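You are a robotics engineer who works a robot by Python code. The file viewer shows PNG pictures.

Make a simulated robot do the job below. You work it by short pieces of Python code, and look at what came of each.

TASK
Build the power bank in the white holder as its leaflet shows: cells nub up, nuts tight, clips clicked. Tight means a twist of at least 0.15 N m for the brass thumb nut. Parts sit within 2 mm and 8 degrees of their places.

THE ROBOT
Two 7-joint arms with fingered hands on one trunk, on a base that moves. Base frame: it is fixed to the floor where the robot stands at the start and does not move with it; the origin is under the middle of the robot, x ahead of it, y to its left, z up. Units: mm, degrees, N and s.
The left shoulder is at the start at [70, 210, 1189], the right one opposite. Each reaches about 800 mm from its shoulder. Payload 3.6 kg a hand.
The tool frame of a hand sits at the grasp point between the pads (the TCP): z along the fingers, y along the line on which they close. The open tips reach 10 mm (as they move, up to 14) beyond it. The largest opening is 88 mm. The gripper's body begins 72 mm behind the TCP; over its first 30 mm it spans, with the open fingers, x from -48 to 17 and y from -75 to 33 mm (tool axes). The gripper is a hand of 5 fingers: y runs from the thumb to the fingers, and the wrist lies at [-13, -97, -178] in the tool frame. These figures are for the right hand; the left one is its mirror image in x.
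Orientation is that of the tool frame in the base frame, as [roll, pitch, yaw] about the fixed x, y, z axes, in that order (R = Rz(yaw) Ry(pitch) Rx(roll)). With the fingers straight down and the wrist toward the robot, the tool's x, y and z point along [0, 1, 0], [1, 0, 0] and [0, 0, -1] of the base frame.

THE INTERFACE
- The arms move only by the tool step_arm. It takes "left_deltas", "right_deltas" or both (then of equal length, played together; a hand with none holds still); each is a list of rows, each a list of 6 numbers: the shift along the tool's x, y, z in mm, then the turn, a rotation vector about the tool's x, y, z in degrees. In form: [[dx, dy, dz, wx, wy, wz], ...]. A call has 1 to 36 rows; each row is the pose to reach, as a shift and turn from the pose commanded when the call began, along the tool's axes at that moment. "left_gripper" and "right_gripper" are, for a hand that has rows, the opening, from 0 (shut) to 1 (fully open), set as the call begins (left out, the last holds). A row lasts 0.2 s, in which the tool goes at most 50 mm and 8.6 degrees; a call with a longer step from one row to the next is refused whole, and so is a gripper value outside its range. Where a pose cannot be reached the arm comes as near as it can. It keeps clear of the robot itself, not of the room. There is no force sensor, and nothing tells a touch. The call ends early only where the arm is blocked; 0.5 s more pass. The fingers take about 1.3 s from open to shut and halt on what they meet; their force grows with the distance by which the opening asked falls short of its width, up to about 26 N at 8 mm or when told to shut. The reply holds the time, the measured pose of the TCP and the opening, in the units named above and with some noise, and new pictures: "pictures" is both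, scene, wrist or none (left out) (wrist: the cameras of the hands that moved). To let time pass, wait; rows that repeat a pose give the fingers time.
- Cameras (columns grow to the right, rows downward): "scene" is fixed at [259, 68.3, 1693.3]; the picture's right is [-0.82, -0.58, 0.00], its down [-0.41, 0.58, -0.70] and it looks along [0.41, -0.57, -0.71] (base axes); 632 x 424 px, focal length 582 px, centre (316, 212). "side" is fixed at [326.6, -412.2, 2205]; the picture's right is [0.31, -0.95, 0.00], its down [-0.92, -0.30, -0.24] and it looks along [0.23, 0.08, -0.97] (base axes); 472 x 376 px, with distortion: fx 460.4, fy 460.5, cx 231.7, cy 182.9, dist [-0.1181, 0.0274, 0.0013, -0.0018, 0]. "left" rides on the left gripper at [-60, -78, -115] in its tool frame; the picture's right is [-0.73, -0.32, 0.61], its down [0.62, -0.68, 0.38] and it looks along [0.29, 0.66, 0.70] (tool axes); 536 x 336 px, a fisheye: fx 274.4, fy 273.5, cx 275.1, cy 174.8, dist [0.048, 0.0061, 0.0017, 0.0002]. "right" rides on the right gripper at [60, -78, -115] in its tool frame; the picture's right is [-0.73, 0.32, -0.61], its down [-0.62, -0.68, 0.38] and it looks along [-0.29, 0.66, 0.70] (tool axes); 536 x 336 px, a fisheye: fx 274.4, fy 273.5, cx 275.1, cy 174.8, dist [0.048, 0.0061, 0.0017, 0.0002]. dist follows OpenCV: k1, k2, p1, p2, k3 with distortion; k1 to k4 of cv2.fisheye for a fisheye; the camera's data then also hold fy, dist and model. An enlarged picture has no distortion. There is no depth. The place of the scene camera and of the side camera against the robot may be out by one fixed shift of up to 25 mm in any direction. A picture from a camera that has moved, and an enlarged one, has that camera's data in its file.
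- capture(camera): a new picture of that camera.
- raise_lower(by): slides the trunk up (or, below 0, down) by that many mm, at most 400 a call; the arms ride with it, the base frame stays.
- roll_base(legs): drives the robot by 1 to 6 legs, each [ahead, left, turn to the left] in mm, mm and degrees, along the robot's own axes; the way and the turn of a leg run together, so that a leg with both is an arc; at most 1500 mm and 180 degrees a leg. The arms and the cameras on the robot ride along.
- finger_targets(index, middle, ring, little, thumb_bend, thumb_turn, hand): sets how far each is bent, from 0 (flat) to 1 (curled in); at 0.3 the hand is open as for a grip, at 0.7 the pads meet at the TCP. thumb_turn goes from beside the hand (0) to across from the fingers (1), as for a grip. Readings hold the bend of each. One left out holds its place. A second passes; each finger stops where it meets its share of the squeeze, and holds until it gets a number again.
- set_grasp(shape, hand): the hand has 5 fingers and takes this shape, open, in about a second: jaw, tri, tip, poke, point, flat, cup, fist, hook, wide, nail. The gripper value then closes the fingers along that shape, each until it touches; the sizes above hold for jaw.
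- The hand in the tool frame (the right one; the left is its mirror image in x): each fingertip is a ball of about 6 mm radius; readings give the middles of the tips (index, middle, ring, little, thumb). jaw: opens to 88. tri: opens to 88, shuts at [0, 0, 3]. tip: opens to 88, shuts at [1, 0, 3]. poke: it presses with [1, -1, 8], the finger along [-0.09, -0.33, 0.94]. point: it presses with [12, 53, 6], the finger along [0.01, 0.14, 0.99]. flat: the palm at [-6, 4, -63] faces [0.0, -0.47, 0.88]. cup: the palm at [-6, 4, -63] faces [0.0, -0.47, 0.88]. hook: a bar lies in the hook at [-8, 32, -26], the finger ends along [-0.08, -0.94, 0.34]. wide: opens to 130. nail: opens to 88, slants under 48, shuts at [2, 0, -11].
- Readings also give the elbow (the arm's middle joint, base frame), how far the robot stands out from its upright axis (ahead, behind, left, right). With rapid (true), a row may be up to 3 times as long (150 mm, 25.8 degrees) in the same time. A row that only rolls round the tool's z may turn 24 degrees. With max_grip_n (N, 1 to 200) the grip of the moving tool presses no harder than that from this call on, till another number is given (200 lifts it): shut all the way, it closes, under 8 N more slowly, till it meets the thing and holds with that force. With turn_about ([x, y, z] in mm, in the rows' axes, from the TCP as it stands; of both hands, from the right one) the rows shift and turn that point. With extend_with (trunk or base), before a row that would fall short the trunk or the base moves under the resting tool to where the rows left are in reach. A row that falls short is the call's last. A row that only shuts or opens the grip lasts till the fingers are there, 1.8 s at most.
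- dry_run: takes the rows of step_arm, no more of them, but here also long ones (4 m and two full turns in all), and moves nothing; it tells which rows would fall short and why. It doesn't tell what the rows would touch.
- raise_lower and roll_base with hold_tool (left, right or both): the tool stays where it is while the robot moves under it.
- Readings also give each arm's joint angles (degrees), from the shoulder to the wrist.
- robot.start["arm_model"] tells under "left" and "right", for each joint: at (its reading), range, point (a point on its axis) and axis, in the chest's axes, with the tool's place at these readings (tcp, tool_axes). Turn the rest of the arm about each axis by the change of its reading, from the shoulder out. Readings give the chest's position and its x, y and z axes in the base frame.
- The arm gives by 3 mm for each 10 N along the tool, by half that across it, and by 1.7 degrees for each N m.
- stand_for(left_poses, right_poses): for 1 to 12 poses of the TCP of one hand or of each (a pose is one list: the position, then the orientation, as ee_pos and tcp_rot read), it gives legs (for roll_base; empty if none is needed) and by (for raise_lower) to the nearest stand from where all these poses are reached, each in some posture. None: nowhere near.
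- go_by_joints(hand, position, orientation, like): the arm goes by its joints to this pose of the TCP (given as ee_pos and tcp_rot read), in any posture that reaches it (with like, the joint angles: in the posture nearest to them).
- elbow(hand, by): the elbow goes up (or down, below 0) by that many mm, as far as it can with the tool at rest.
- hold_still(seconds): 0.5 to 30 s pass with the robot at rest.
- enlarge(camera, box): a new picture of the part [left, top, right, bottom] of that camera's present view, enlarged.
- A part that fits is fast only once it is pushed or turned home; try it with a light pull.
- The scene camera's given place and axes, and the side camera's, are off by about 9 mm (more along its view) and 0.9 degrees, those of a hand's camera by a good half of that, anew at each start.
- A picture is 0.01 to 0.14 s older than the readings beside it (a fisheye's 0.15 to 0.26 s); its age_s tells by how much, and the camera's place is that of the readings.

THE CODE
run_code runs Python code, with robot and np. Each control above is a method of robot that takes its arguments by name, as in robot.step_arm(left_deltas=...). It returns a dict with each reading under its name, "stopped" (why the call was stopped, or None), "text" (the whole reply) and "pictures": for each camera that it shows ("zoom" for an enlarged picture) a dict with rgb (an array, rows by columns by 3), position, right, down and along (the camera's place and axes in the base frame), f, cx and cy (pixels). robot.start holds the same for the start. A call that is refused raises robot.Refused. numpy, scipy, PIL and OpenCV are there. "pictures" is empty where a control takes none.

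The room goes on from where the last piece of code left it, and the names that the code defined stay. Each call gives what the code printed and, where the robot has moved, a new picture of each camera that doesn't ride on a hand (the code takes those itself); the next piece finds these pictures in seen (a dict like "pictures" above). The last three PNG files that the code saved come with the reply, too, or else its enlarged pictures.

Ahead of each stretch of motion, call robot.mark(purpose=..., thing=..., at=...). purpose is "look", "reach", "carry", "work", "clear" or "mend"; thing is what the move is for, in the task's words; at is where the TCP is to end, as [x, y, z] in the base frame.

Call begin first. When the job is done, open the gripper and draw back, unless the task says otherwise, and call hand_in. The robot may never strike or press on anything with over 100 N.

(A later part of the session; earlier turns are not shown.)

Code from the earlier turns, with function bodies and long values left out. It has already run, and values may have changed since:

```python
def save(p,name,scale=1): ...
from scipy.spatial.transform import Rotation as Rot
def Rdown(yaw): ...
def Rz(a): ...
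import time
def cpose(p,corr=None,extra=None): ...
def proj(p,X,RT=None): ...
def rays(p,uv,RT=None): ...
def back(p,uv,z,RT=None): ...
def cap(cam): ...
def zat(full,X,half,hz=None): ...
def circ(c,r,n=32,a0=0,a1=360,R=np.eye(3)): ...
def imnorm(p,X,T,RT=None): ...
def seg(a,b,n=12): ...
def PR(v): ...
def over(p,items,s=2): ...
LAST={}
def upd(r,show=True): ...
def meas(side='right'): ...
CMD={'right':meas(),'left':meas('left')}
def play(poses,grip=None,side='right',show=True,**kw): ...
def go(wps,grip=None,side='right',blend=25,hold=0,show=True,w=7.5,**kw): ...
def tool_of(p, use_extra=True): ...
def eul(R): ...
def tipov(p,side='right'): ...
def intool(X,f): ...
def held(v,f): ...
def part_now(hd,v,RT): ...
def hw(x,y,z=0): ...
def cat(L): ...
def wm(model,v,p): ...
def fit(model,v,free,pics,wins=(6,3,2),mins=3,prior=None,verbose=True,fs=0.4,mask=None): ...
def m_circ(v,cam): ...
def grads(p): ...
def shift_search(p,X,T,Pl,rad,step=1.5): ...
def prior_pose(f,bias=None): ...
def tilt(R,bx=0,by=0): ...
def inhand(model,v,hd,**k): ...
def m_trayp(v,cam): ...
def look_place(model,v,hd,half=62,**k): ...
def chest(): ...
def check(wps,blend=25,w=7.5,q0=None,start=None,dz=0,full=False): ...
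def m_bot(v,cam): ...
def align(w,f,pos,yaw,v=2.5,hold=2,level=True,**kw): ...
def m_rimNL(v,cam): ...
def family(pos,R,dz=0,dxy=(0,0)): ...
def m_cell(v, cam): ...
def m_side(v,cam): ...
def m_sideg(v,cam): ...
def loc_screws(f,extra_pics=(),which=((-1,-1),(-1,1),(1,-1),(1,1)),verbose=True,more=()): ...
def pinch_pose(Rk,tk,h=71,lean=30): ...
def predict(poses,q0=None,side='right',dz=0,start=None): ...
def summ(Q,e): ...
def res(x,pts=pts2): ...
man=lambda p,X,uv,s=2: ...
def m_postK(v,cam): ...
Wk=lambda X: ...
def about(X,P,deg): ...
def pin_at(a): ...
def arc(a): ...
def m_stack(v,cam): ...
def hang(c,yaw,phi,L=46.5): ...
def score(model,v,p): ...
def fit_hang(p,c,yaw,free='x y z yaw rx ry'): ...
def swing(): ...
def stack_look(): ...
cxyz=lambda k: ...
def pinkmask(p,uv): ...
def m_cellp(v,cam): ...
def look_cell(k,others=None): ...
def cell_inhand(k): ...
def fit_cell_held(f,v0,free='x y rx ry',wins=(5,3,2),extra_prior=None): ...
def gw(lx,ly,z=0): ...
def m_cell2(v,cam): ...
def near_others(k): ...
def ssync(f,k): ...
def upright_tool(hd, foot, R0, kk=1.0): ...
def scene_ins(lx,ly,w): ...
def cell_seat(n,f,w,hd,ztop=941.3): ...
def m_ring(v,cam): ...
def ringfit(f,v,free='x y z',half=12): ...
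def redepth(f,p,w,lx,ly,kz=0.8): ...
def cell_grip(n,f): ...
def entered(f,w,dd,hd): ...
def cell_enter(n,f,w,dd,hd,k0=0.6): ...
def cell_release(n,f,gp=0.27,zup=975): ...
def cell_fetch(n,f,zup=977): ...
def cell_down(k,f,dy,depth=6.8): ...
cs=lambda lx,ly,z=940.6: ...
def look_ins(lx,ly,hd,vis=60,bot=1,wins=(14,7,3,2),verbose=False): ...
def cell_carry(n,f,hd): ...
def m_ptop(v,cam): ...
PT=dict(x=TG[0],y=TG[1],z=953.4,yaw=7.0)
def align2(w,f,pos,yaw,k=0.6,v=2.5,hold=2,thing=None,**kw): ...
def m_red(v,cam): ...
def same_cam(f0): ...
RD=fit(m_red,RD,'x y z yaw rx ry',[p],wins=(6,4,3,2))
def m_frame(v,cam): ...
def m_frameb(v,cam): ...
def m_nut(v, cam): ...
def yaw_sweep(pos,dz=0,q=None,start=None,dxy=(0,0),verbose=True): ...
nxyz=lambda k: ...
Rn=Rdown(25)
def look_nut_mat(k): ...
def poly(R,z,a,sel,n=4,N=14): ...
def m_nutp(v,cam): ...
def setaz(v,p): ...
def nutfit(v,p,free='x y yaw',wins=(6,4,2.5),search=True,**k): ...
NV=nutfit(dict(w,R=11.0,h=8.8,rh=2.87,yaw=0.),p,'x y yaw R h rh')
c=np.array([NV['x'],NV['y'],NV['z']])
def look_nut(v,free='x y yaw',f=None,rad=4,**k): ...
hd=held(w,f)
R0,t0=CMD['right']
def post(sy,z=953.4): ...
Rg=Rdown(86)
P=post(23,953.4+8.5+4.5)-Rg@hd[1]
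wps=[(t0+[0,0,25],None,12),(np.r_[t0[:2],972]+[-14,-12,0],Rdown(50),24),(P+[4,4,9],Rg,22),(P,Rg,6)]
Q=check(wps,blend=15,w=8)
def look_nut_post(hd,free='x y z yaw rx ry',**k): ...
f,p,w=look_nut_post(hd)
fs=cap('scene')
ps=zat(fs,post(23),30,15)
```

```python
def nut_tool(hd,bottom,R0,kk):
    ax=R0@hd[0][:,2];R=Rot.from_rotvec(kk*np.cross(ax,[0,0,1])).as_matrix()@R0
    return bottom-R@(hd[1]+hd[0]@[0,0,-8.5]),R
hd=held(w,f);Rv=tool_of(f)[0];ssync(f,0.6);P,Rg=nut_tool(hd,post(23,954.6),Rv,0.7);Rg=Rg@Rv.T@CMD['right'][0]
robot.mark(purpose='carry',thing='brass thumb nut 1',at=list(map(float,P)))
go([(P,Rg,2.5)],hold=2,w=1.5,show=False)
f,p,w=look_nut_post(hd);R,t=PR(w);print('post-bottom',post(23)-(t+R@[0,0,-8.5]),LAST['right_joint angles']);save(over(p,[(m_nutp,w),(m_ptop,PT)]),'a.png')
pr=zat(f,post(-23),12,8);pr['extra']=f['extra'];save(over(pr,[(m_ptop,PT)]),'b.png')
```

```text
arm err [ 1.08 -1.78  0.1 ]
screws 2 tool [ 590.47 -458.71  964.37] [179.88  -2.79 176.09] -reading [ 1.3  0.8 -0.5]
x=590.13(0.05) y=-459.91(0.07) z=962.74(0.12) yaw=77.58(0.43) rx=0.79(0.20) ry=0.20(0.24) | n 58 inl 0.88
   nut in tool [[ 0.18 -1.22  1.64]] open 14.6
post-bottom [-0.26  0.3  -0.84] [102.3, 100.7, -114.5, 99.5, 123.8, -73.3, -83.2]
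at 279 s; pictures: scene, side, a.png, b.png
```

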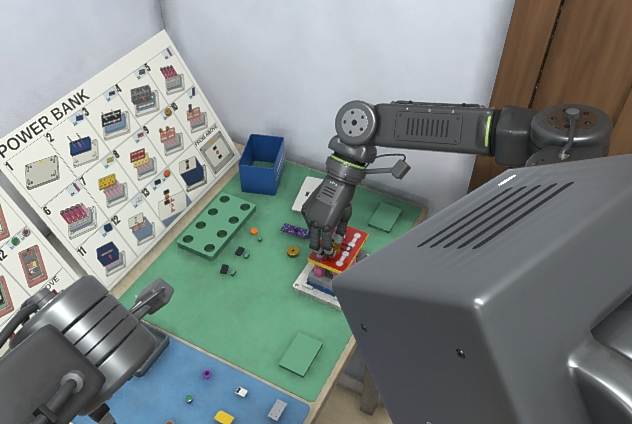

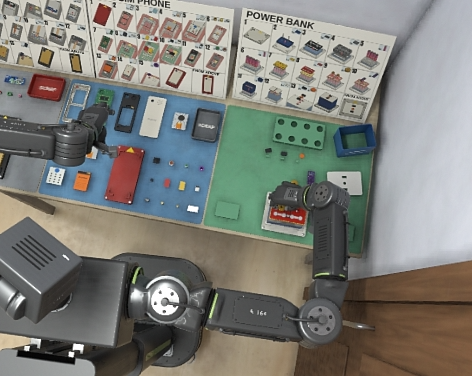

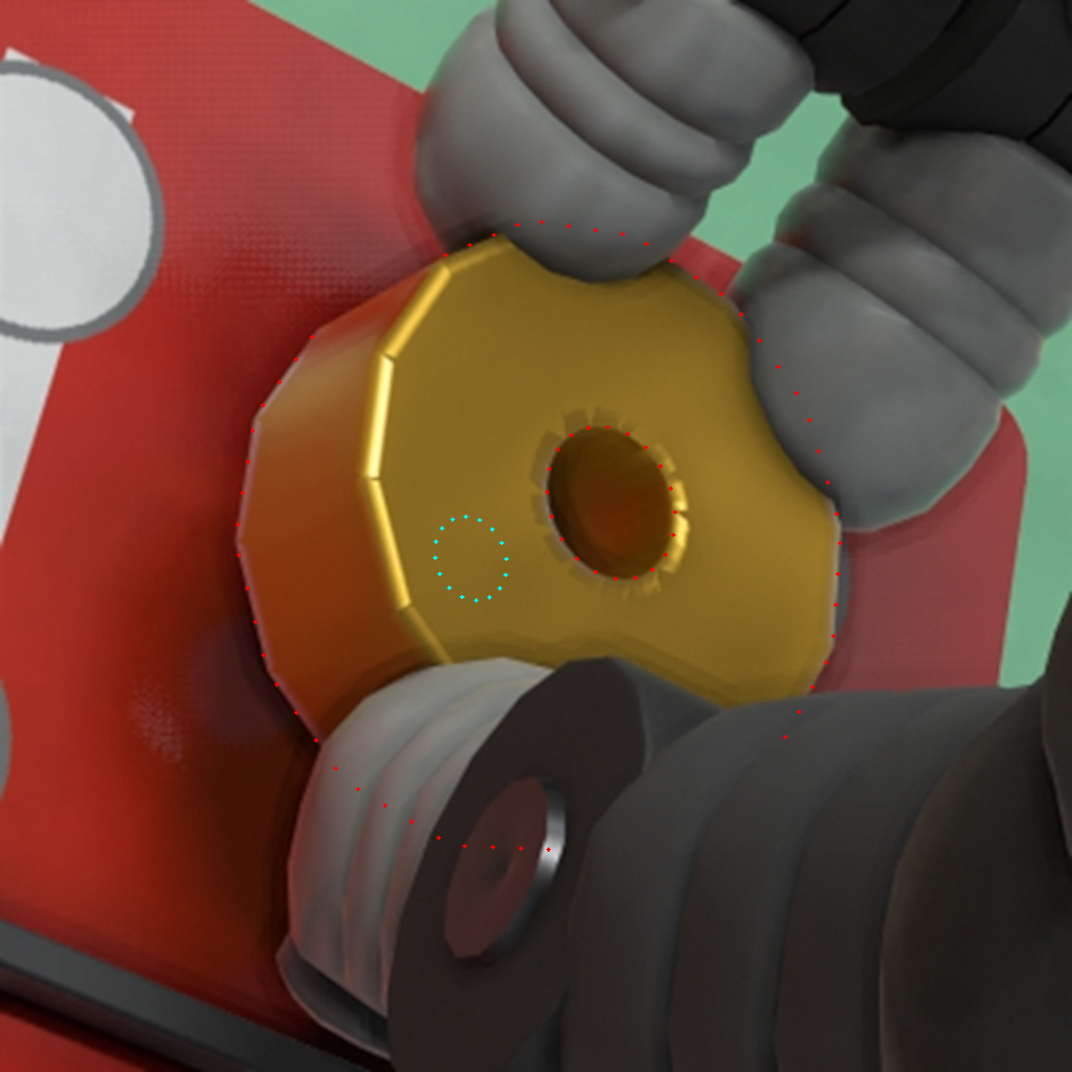

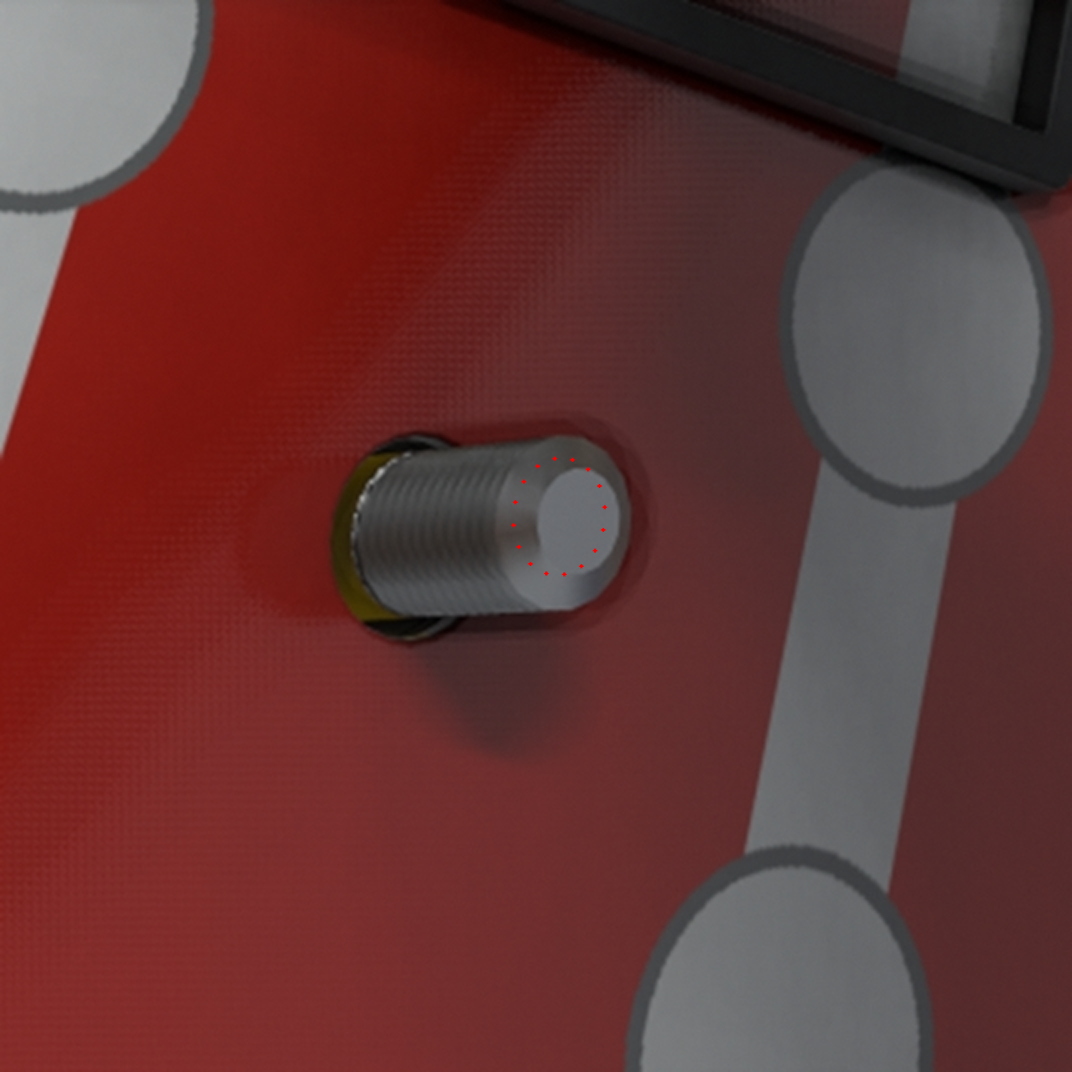

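```python
hd=held(w,f);t_=tool_of(f)[1];ssync(f,0.8);R0,t0=CMD['right'];P=t_+[0.05,0.25,0]
robot.mark(purpose='carry',thing='brass thumb nut 1',at=list(map(float,P-[0,0,5.5])))
play([(R0,P-[0,0,z]) for z in(0.3,1.3,2.4,3.5,4.5,5.5,5.5,5.5)],show=False)
f,p,w=look_nut_post(hd);R,t=PR(w);print('cmd',CMD['right'][1],'post-bottom',post(23)-(t+R@[0,0,-8.5]),LAST['right_fingertips']);save(over(p,[(m_nutp,w),(m_ptop,PT)]),'a.png')
```

```text
arm err [ 0.48 -0.27 -0.39]
screws 2 tool [ 590.05 -457.3   959.86] [179.89  -2.84 176.13] -reading [ 0.5 -0.2  0.1]
x=589.73(0.06) y=-458.54(0.07) z=958.30(0.13) yaw=77.91(0.46) rx=0.33(0.20) ry=0.20(0.25) | n 52 inl 0.88
   nut in tool [[ 0.15 -1.26  1.56]] open 14.6
cmd [ 590.52 -458.46  958.87] post-bottom [ 0.07 -1.06  3.6 ] [[7.6, 11.8, 3.2], [-6.7, 10.6, 2.9], [-20.6, -3.1, -55.4], [-32.1, -3.3, -59.3], [0.2, -15.8, 2.4]]
at 280 s; pictures: scene, side, a.png
```

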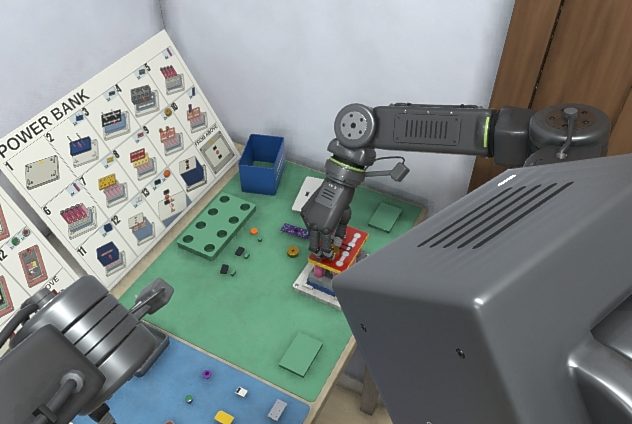

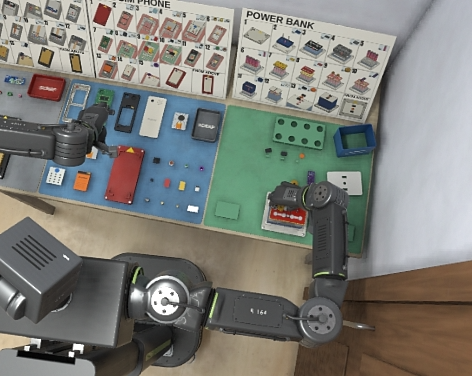

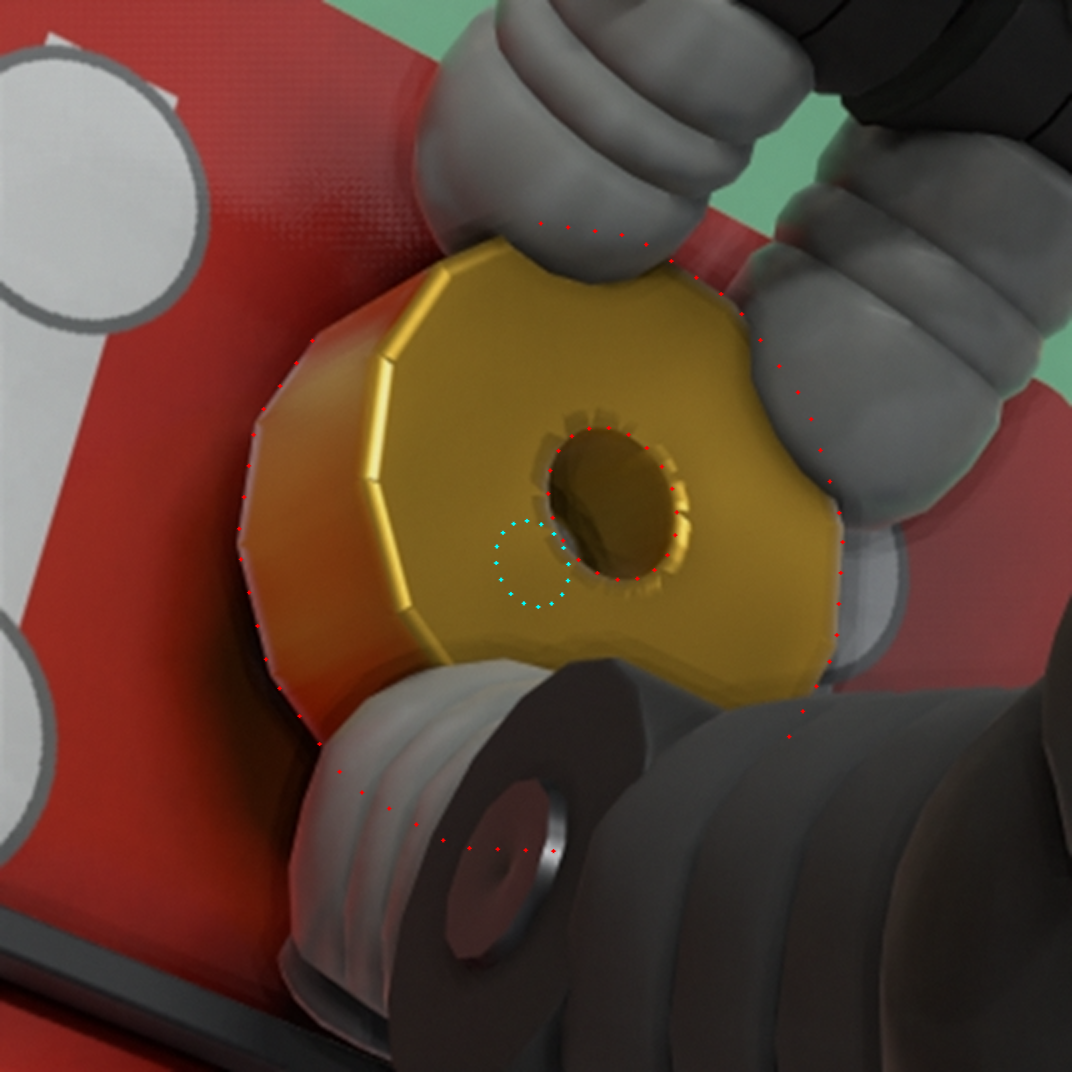

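```python
hd=held(w,f);R0,t0=CMD['right'];P=t0+[0.0,-0.1,0]
robot.mark(purpose='carry',thing='brass thumb nut 1',at=list(map(float,P-[0,0,3.5])))
play([(R0,P-[0,0,z]) for z in(1.2,2.4,3.5,3.5,3.5)],show=False)
f,p,w=look_nut_post(hd);R,t=PR(w);print('cmd',CMD['right'][1],'post-bottom',post(23)-(t+R@[0,0,-8.5]),LAST['right_fingertips']);save(over(p,[(m_nutp,w),(m_ptop,PT)]),'a.png')
pq=zat(f,hw(0,0,71),62,5);pq['extra']=f['extra'];RD2=fit(m_red,RD,'x y z yaw rx ry',[pq],wins=(6,4,3,2));save(over(pq,[(m_red,RD2),(m_ptop,PT)]),'b.png')
```

```text
screws 2 tool [ 590.54 -457.73  956.24] [179.91  -2.76 176.12] -reading [-0.2 -0.9 -0.6]
x=590.16(0.05) y=-458.93(0.07) z=954.62(0.12) yaw=77.82(0.45) rx=-0.64(0.22) ry=-0.88(0.24) | n 52 inl 0.85
   nut in tool [[ 0.22 -1.23  1.63]] open 14.6
cmd [ 590.52 -458.56  955.37] post-bottom [-0.53 -0.8   7.28] [[7.6, 11.8, 3.2], [-6.7, 10.6, 2.9], [-20.6, -3.1, -55.4], [-32.1, -3.3, -59.3], [0.2, -15.8, 2.4]]
x=592.34(0.03) y=-482.43(0.02) z=943.59(0.07) yaw=6.85(0.04) rx=-0.37(0.09) ry=0.02(0.10) | n 192 inl 0.86
at 281 s; pictures: scene, side, a.png, b.png
```

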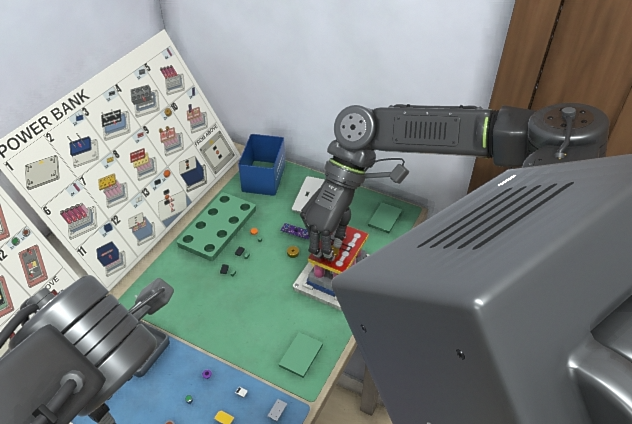

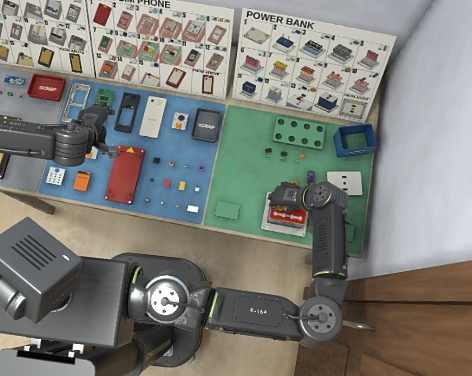

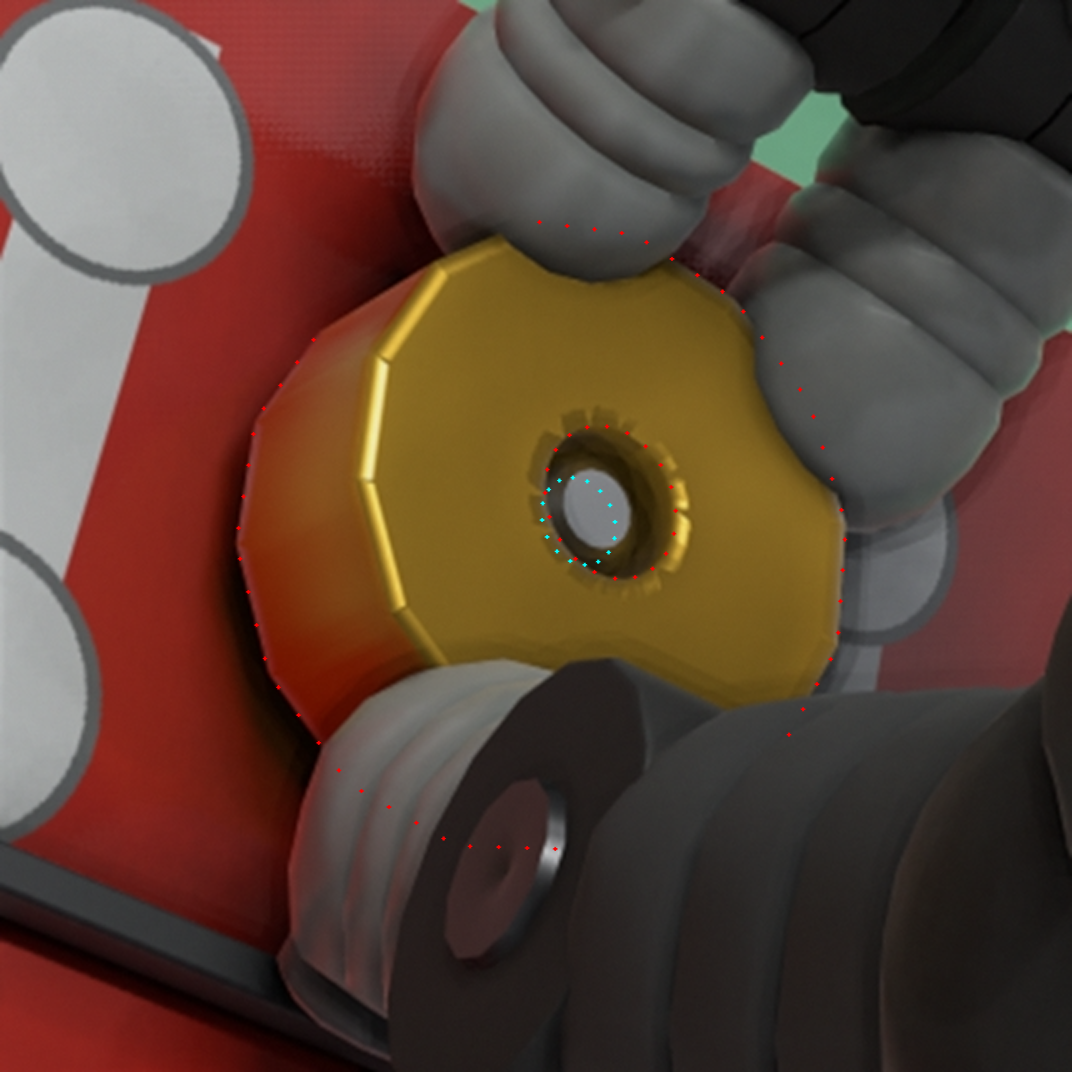

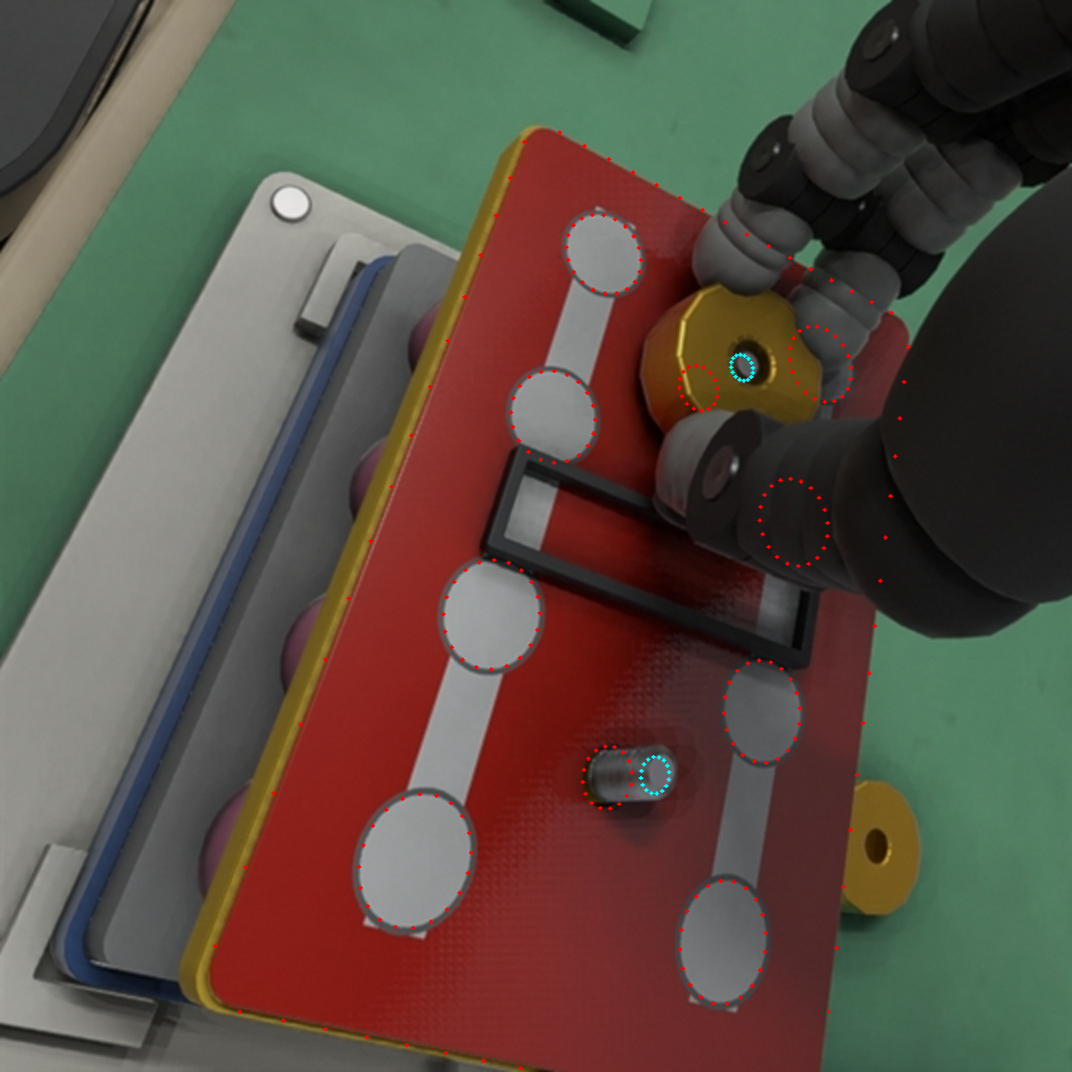

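```python
hd=held(w,f);R0,t0=CMD['right'];P=t0
robot.mark(purpose='carry',thing='brass thumb nut 1',at=list(map(float,P-[0,0,1.8])))
play([(R0,P-[0,0,z]) for z in(0.9,1.8,1.8,1.8)],show=False)
def look_red(f):
    pq=zat(f,hw(0,0,71),62,5);pq['extra']=f['extra'];r=fit(m_red,RD2,'x y z yaw',[pq],wins=(6,4,3,2));return pq,r
f,p,w=look_nut_post(hd);R,t=PR(w);pq,r_=look_red(f);print('cmd',CMD['right'][1],'gap',(t+R@[0,0,-8.5])[2]-r_['z'],LAST['right_fingertips']);save(over(p,[(m_nutp,w),(m_ptop,PT)]),'a.png')
```

```text
screws 2 tool [ 589.92 -457.69  955.34] [179.92  -2.81 176.11] -reading [-0.2 -1.5 -0.1]
x=589.51(0.05) y=-458.82(0.07) z=954.06(0.13) yaw=78.14(0.43) rx=-1.05(0.21) ry=-0.97(0.26) | n 55 inl 0.91
   nut in tool [[ 0.27 -1.16  1.29]] open 14.7
x=591.74(0.03) y=-482.31(0.02) z=943.20(0.06) yaw=7.00(0.03) | n 194 inl 0.78
cmd [ 590.52 -458.56  953.57] gap 2.368431088697548 [[7.6, 11.8, 3.2], [-6.7, 10.6, 2.9], [-20.6, -3.1, -55.4], [-32.1, -3.3, -59.3], [0.2, -15.8, 2.4]]
at 282 s; pictures: scene, side, a.png
```

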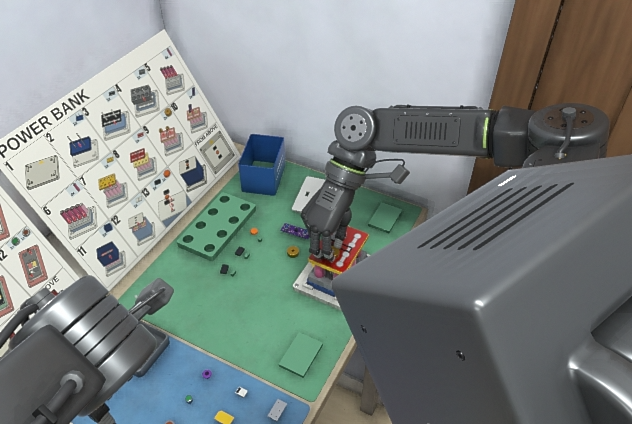

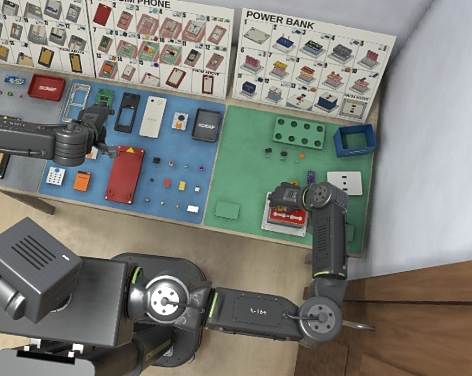

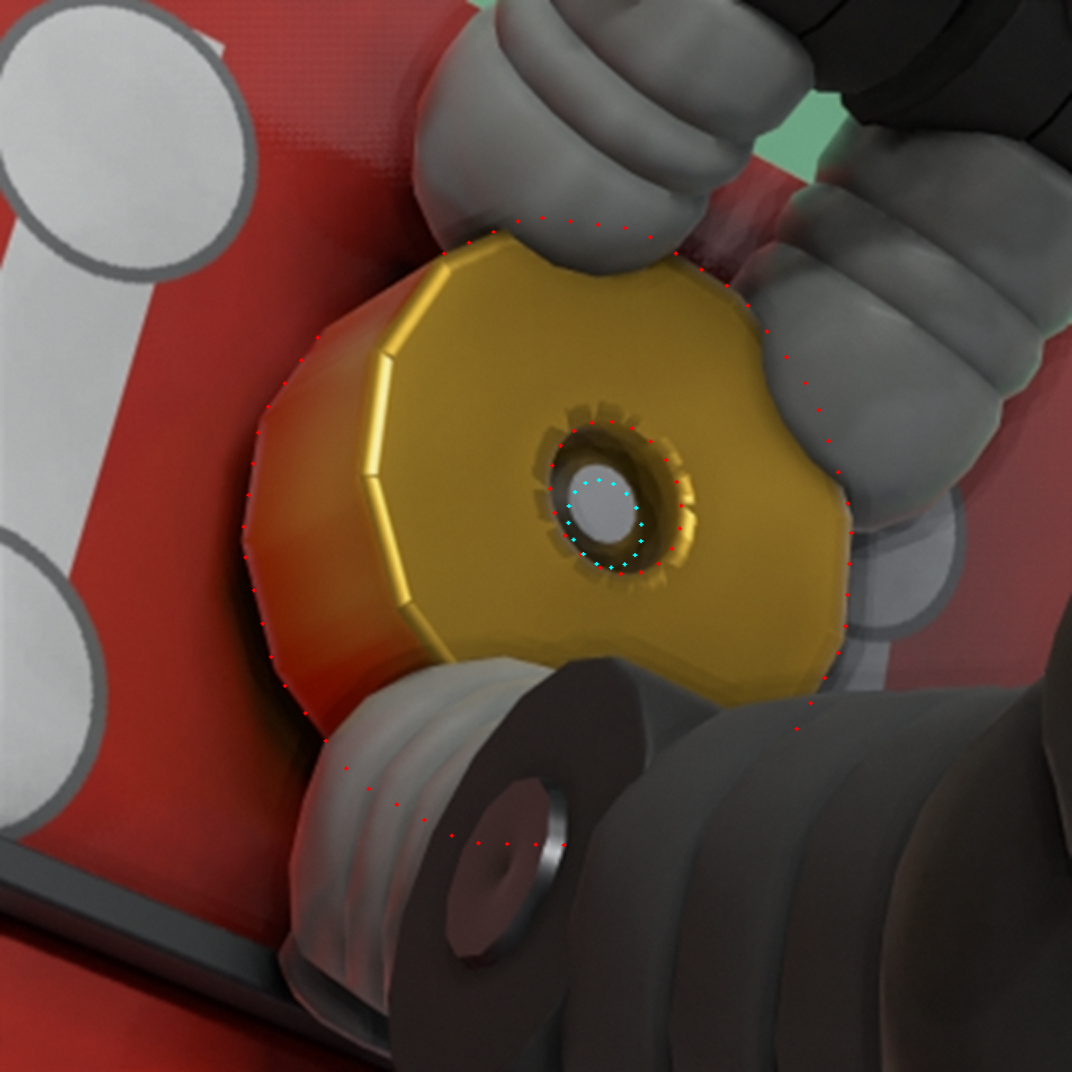

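```python
def tip_in_nut(f,p,w):
    # height of the post's tip over the nut's top, from where its disc shows on the nut's axis
    R,t=PR(w);best_=None
    for dz in np.arange(-2,3.01,0.1):
        v=dict(x=t[0],y=t[1],z=t[2]+dz,r=1.42,pol=-1);X,T,Pl=wm(m_circ,v,p);D=np.zeros(2);uv,n=imnorm(p,X,T);gy,gx=grads(p);q=np.rint(uv).astype(int)
        sc=((gx[q[:,1],q[:,0]]*n[:,:1]+gy[q[:,1],q[:,0]]*n[:,1:])*Pl).sum()
        if best_ is None or sc>best_[0]: best_=(sc,v)
    v=fit(m_circ,best_[1],'x y r',[p],wins=(5,3),verbose=False);o,d=rays(p,proj(p,[v['x'],v['y'],v['z']]));d=d[0]
    s=((t-o)[:2]@d[:2])/(d[:2]@d[:2]);X=o+s*d;return X[2]-t[2],np.linalg.norm((X-t)[:2]),v
print(tip_in_nut(f,p,w)[:2])
def turn_poses(c,y0,y1,step,z0,z1,off=np.array([0.2,-1.3,0]),Rs=None):
    n=int(np.ceil(abs(y1-y0)/step))+1;wt=np.ones(n);wt[0]=wt[-1]=0.5;u=np.cumsum(wt)/wt.sum();out=[]
    for a in u:
        R=Rdown(y0+(y1-y0)*a)
        if Rs is not None: R=R@Rot.from_rotvec((1-a)*Rot.from_matrix(Rdown(y0).T@Rs).as_rotvec()).as_matrix()
        out.append((R,np.r_[c[:2],z0+(z1-z0)*a]-Rdown(y0+(y1-y0)*a)@off))
    return out
R0,t0=CMD['right'];cN=np.array([590.05,-459.6]);ps_=turn_poses(cN,86,-32,8.0,t0[2],t0[2]-0.4,off=np.array([0.25,-1.15,0]),Rs=R0)
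Q,el,e=predict(ps_);print(summ(Q,e),Q[-1].round(0),ps_[0][1]-t0)
hd=held(w,f);w_prev=w
robot.mark(purpose='work',thing='brass thumb nut 1',at=list(map(float,ps_[-1][1])))
play(ps_+ps_[-1:]*2)
hd0=(Rdown(0).T@Rz(0)@PR(dict(w,rx=0,ry=0,yaw=w['yaw']-86))[0],hd[1])
f,p,w=look_nut_post(hd0,free='x y z yaw');pq,r_=look_red(f);print('gap',w['z']-8.5-r_['z'],tip_in_nut(f,p,w)[:2],LAST['right_fingertips']);save(over(p,[(m_nutp,w),(m_ptop,PT)]),'a.png');save(over(pq,[(m_red,r_),(m_ptop,PT)]),'b.png')
```

```text
(np.float64(-0.9006636704910989), np.float64(0.019200709489845758))
(37, 7, 16, 0.0) [ 102.  110. -121.  136.   35.  -72.   83.] [-0.07  0.07 -0.01]
t 286.2 stop None pos [589.7, -459.9, 955.0] rot [179.9, -0.2, 58.0] open 13.7 q [98.6, 109.6, -117.5, 137.1, 35.9, -71.4, 83.8] elbow [270.4, -586.4, 1197.2] chest z 1222.6
   off cmd [-1.19  0.52  1.83] [ 0.12 -0.19 -0.  ]
screws 2 tool [ 591.01 -460.04  954.12] [179.92  -0.29  58.11] -reading [ 1.3 -0.1 -0.9]
x=590.18(0.04) y=-459.45(0.09) z=953.57(0.12) yaw=-36.09(0.55) | n 52 inl 0.67
   nut in tool [[ 0.07 -1.02  0.54]] open 13.7
x=592.27(0.04) y=-482.09(0.06) z=942.78(0.09) yaw=7.03(0.06) | n 107 inl 0.64
gap 2.296140430128844 (np.float64(-0.7651846219287108), np.float64(0.04645322156081418)) [[7.8, 11.1, 4.0], [-6.7, 10.6, 2.9], [-20.6, -3.1, -55.4], [-32.1, -3.3, -59.3], [0.2, -15.8, 2.4]]
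at 286 s; pictures: scene, side, a.png, b.png
```

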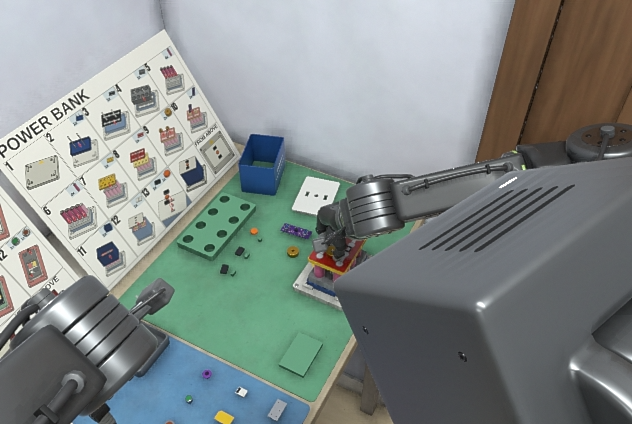

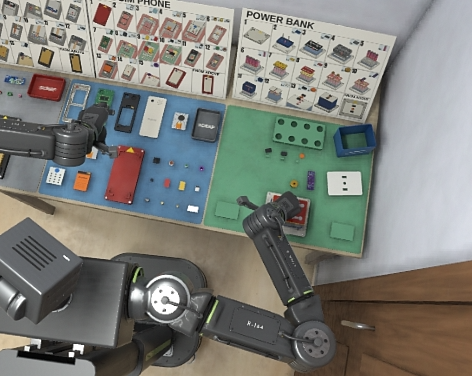

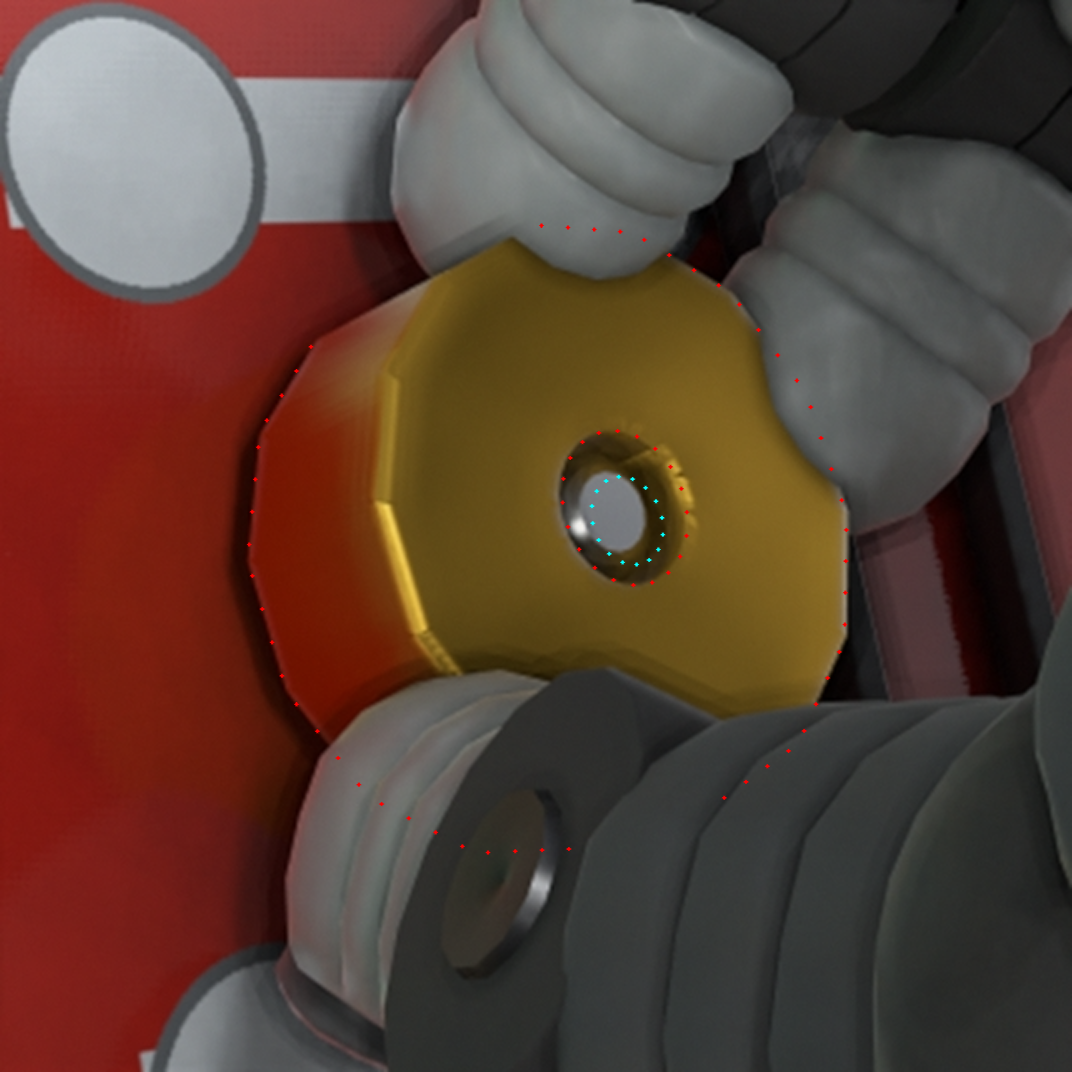

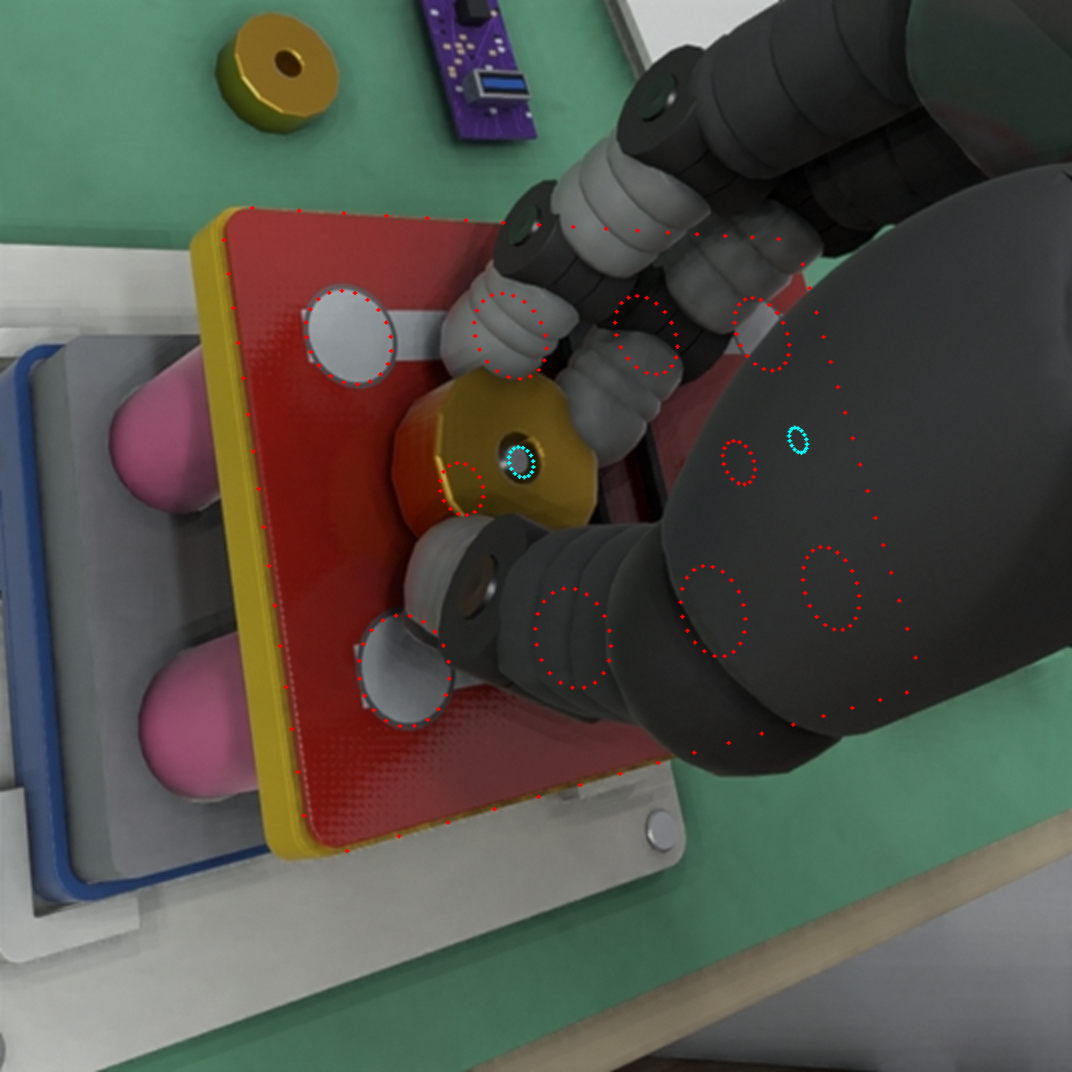

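```python
NOFF=np.array([0.2,-1.3,0.])
def roll(total,step,grip=None,about=NOFF,tail=None,hold=1,**kw):
    # total>0: clockwise seen from above
    n=int(np.ceil(abs(total)/step))+1;wt=np.ones(n);wt[0]=wt[-1]=0.5;an=np.cumsum(wt)/wt.sum()*total
    rows=([[0.]*6] if grip is not None else [])+[[0,0,0,0,0,float(a)] for a in an];R0,t0=CMD['right'];d=np.zeros(3)
    if tail is not None: d=R0.T@np.array(tail,float);rows[-1][:3]=map(float,d)
    rows+=[list(rows[-1])]*hold
    if tail is not None and abs(an[-1]-an[-2])>8: rows[-1-hold][:3]=[0,0,0]
    args=dict(right_deltas=rows,turn_about=list(map(float,about)))
    if grip is not None: args['right_gripper']=float(grip)
    r=robot.step_arm(**args,**kw);upd(r,False);R=R0@Rz(total);CMD['right']=(R,t0+R0@(about+d)-R@about)
    if r['stopped']: print('STOPPED',r['text'][:300])
    return r
def nut_state(sy,wprev,turned=0,free='x y z yaw',wins=(6,4,2.5)):
    time.sleep(0.3);f=cap('right');obs=loc_screws(f,verbose=False)
    f,p,w=look_nut(dict(wprev,yaw=wprev['yaw']-turned,rx=0,ry=0),free,f=f,rad=3,wins=wins);tn=tip_in_nut(f,p,w)
    Rt,tt=tool_of(f);print('   t',LAST['time'],'screws',len(obs),'tool',tt.round(2),'yaw %.2f'%((eul(Rt)[2]-90+180)%360-180),'err',(tt-CMD['right'][1]).round(2),'| tip over nut %.2f (%.2f)'%tn[:2],'q',np.round(LAST['right_joint angles']))
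    return f,p,w
R0,t0=CMD['right'];print(t0,eul(R0))
robot.mark(purpose='work',thing='brass thumb nut 1',at=list(map(float,t0)))
roll(-124,20,grip=0.40,tail=[0,0,0.6],hold=2)
f,p,w=nut_state(23,w);fit(m_nutp,w,'x y z yaw h',[p],wins=(4,2.5));save(over(p,[(m_nutp,w)]),'a.png')
```

```text
[ 590.89 -460.42  953.17] [180.   0.  58.]
x=590.52(0.04) y=-459.28(0.06) z=952.89(0.09) yaw=-36.46(0.39) | n 72 inl 0.75
   nut in tool [[-1.27 -1.33  1.59]] open 34.7
   t 289.8 screws 2 tool [ 589.21 -458.    954.48] yaw 91.96 err [-0.84  0.26  0.71] | tip over nut -0.68 (0.02) q [  92.   99. -107.   99.  126.  -72.  -91.]
x=590.50(0.08) y=-459.30(0.11) z=952.91(0.16) yaw=-36.41(0.39) h=8.47(0.06) | n 72 inl 0.75
at 290 s; pictures: scene, side, a.png
```

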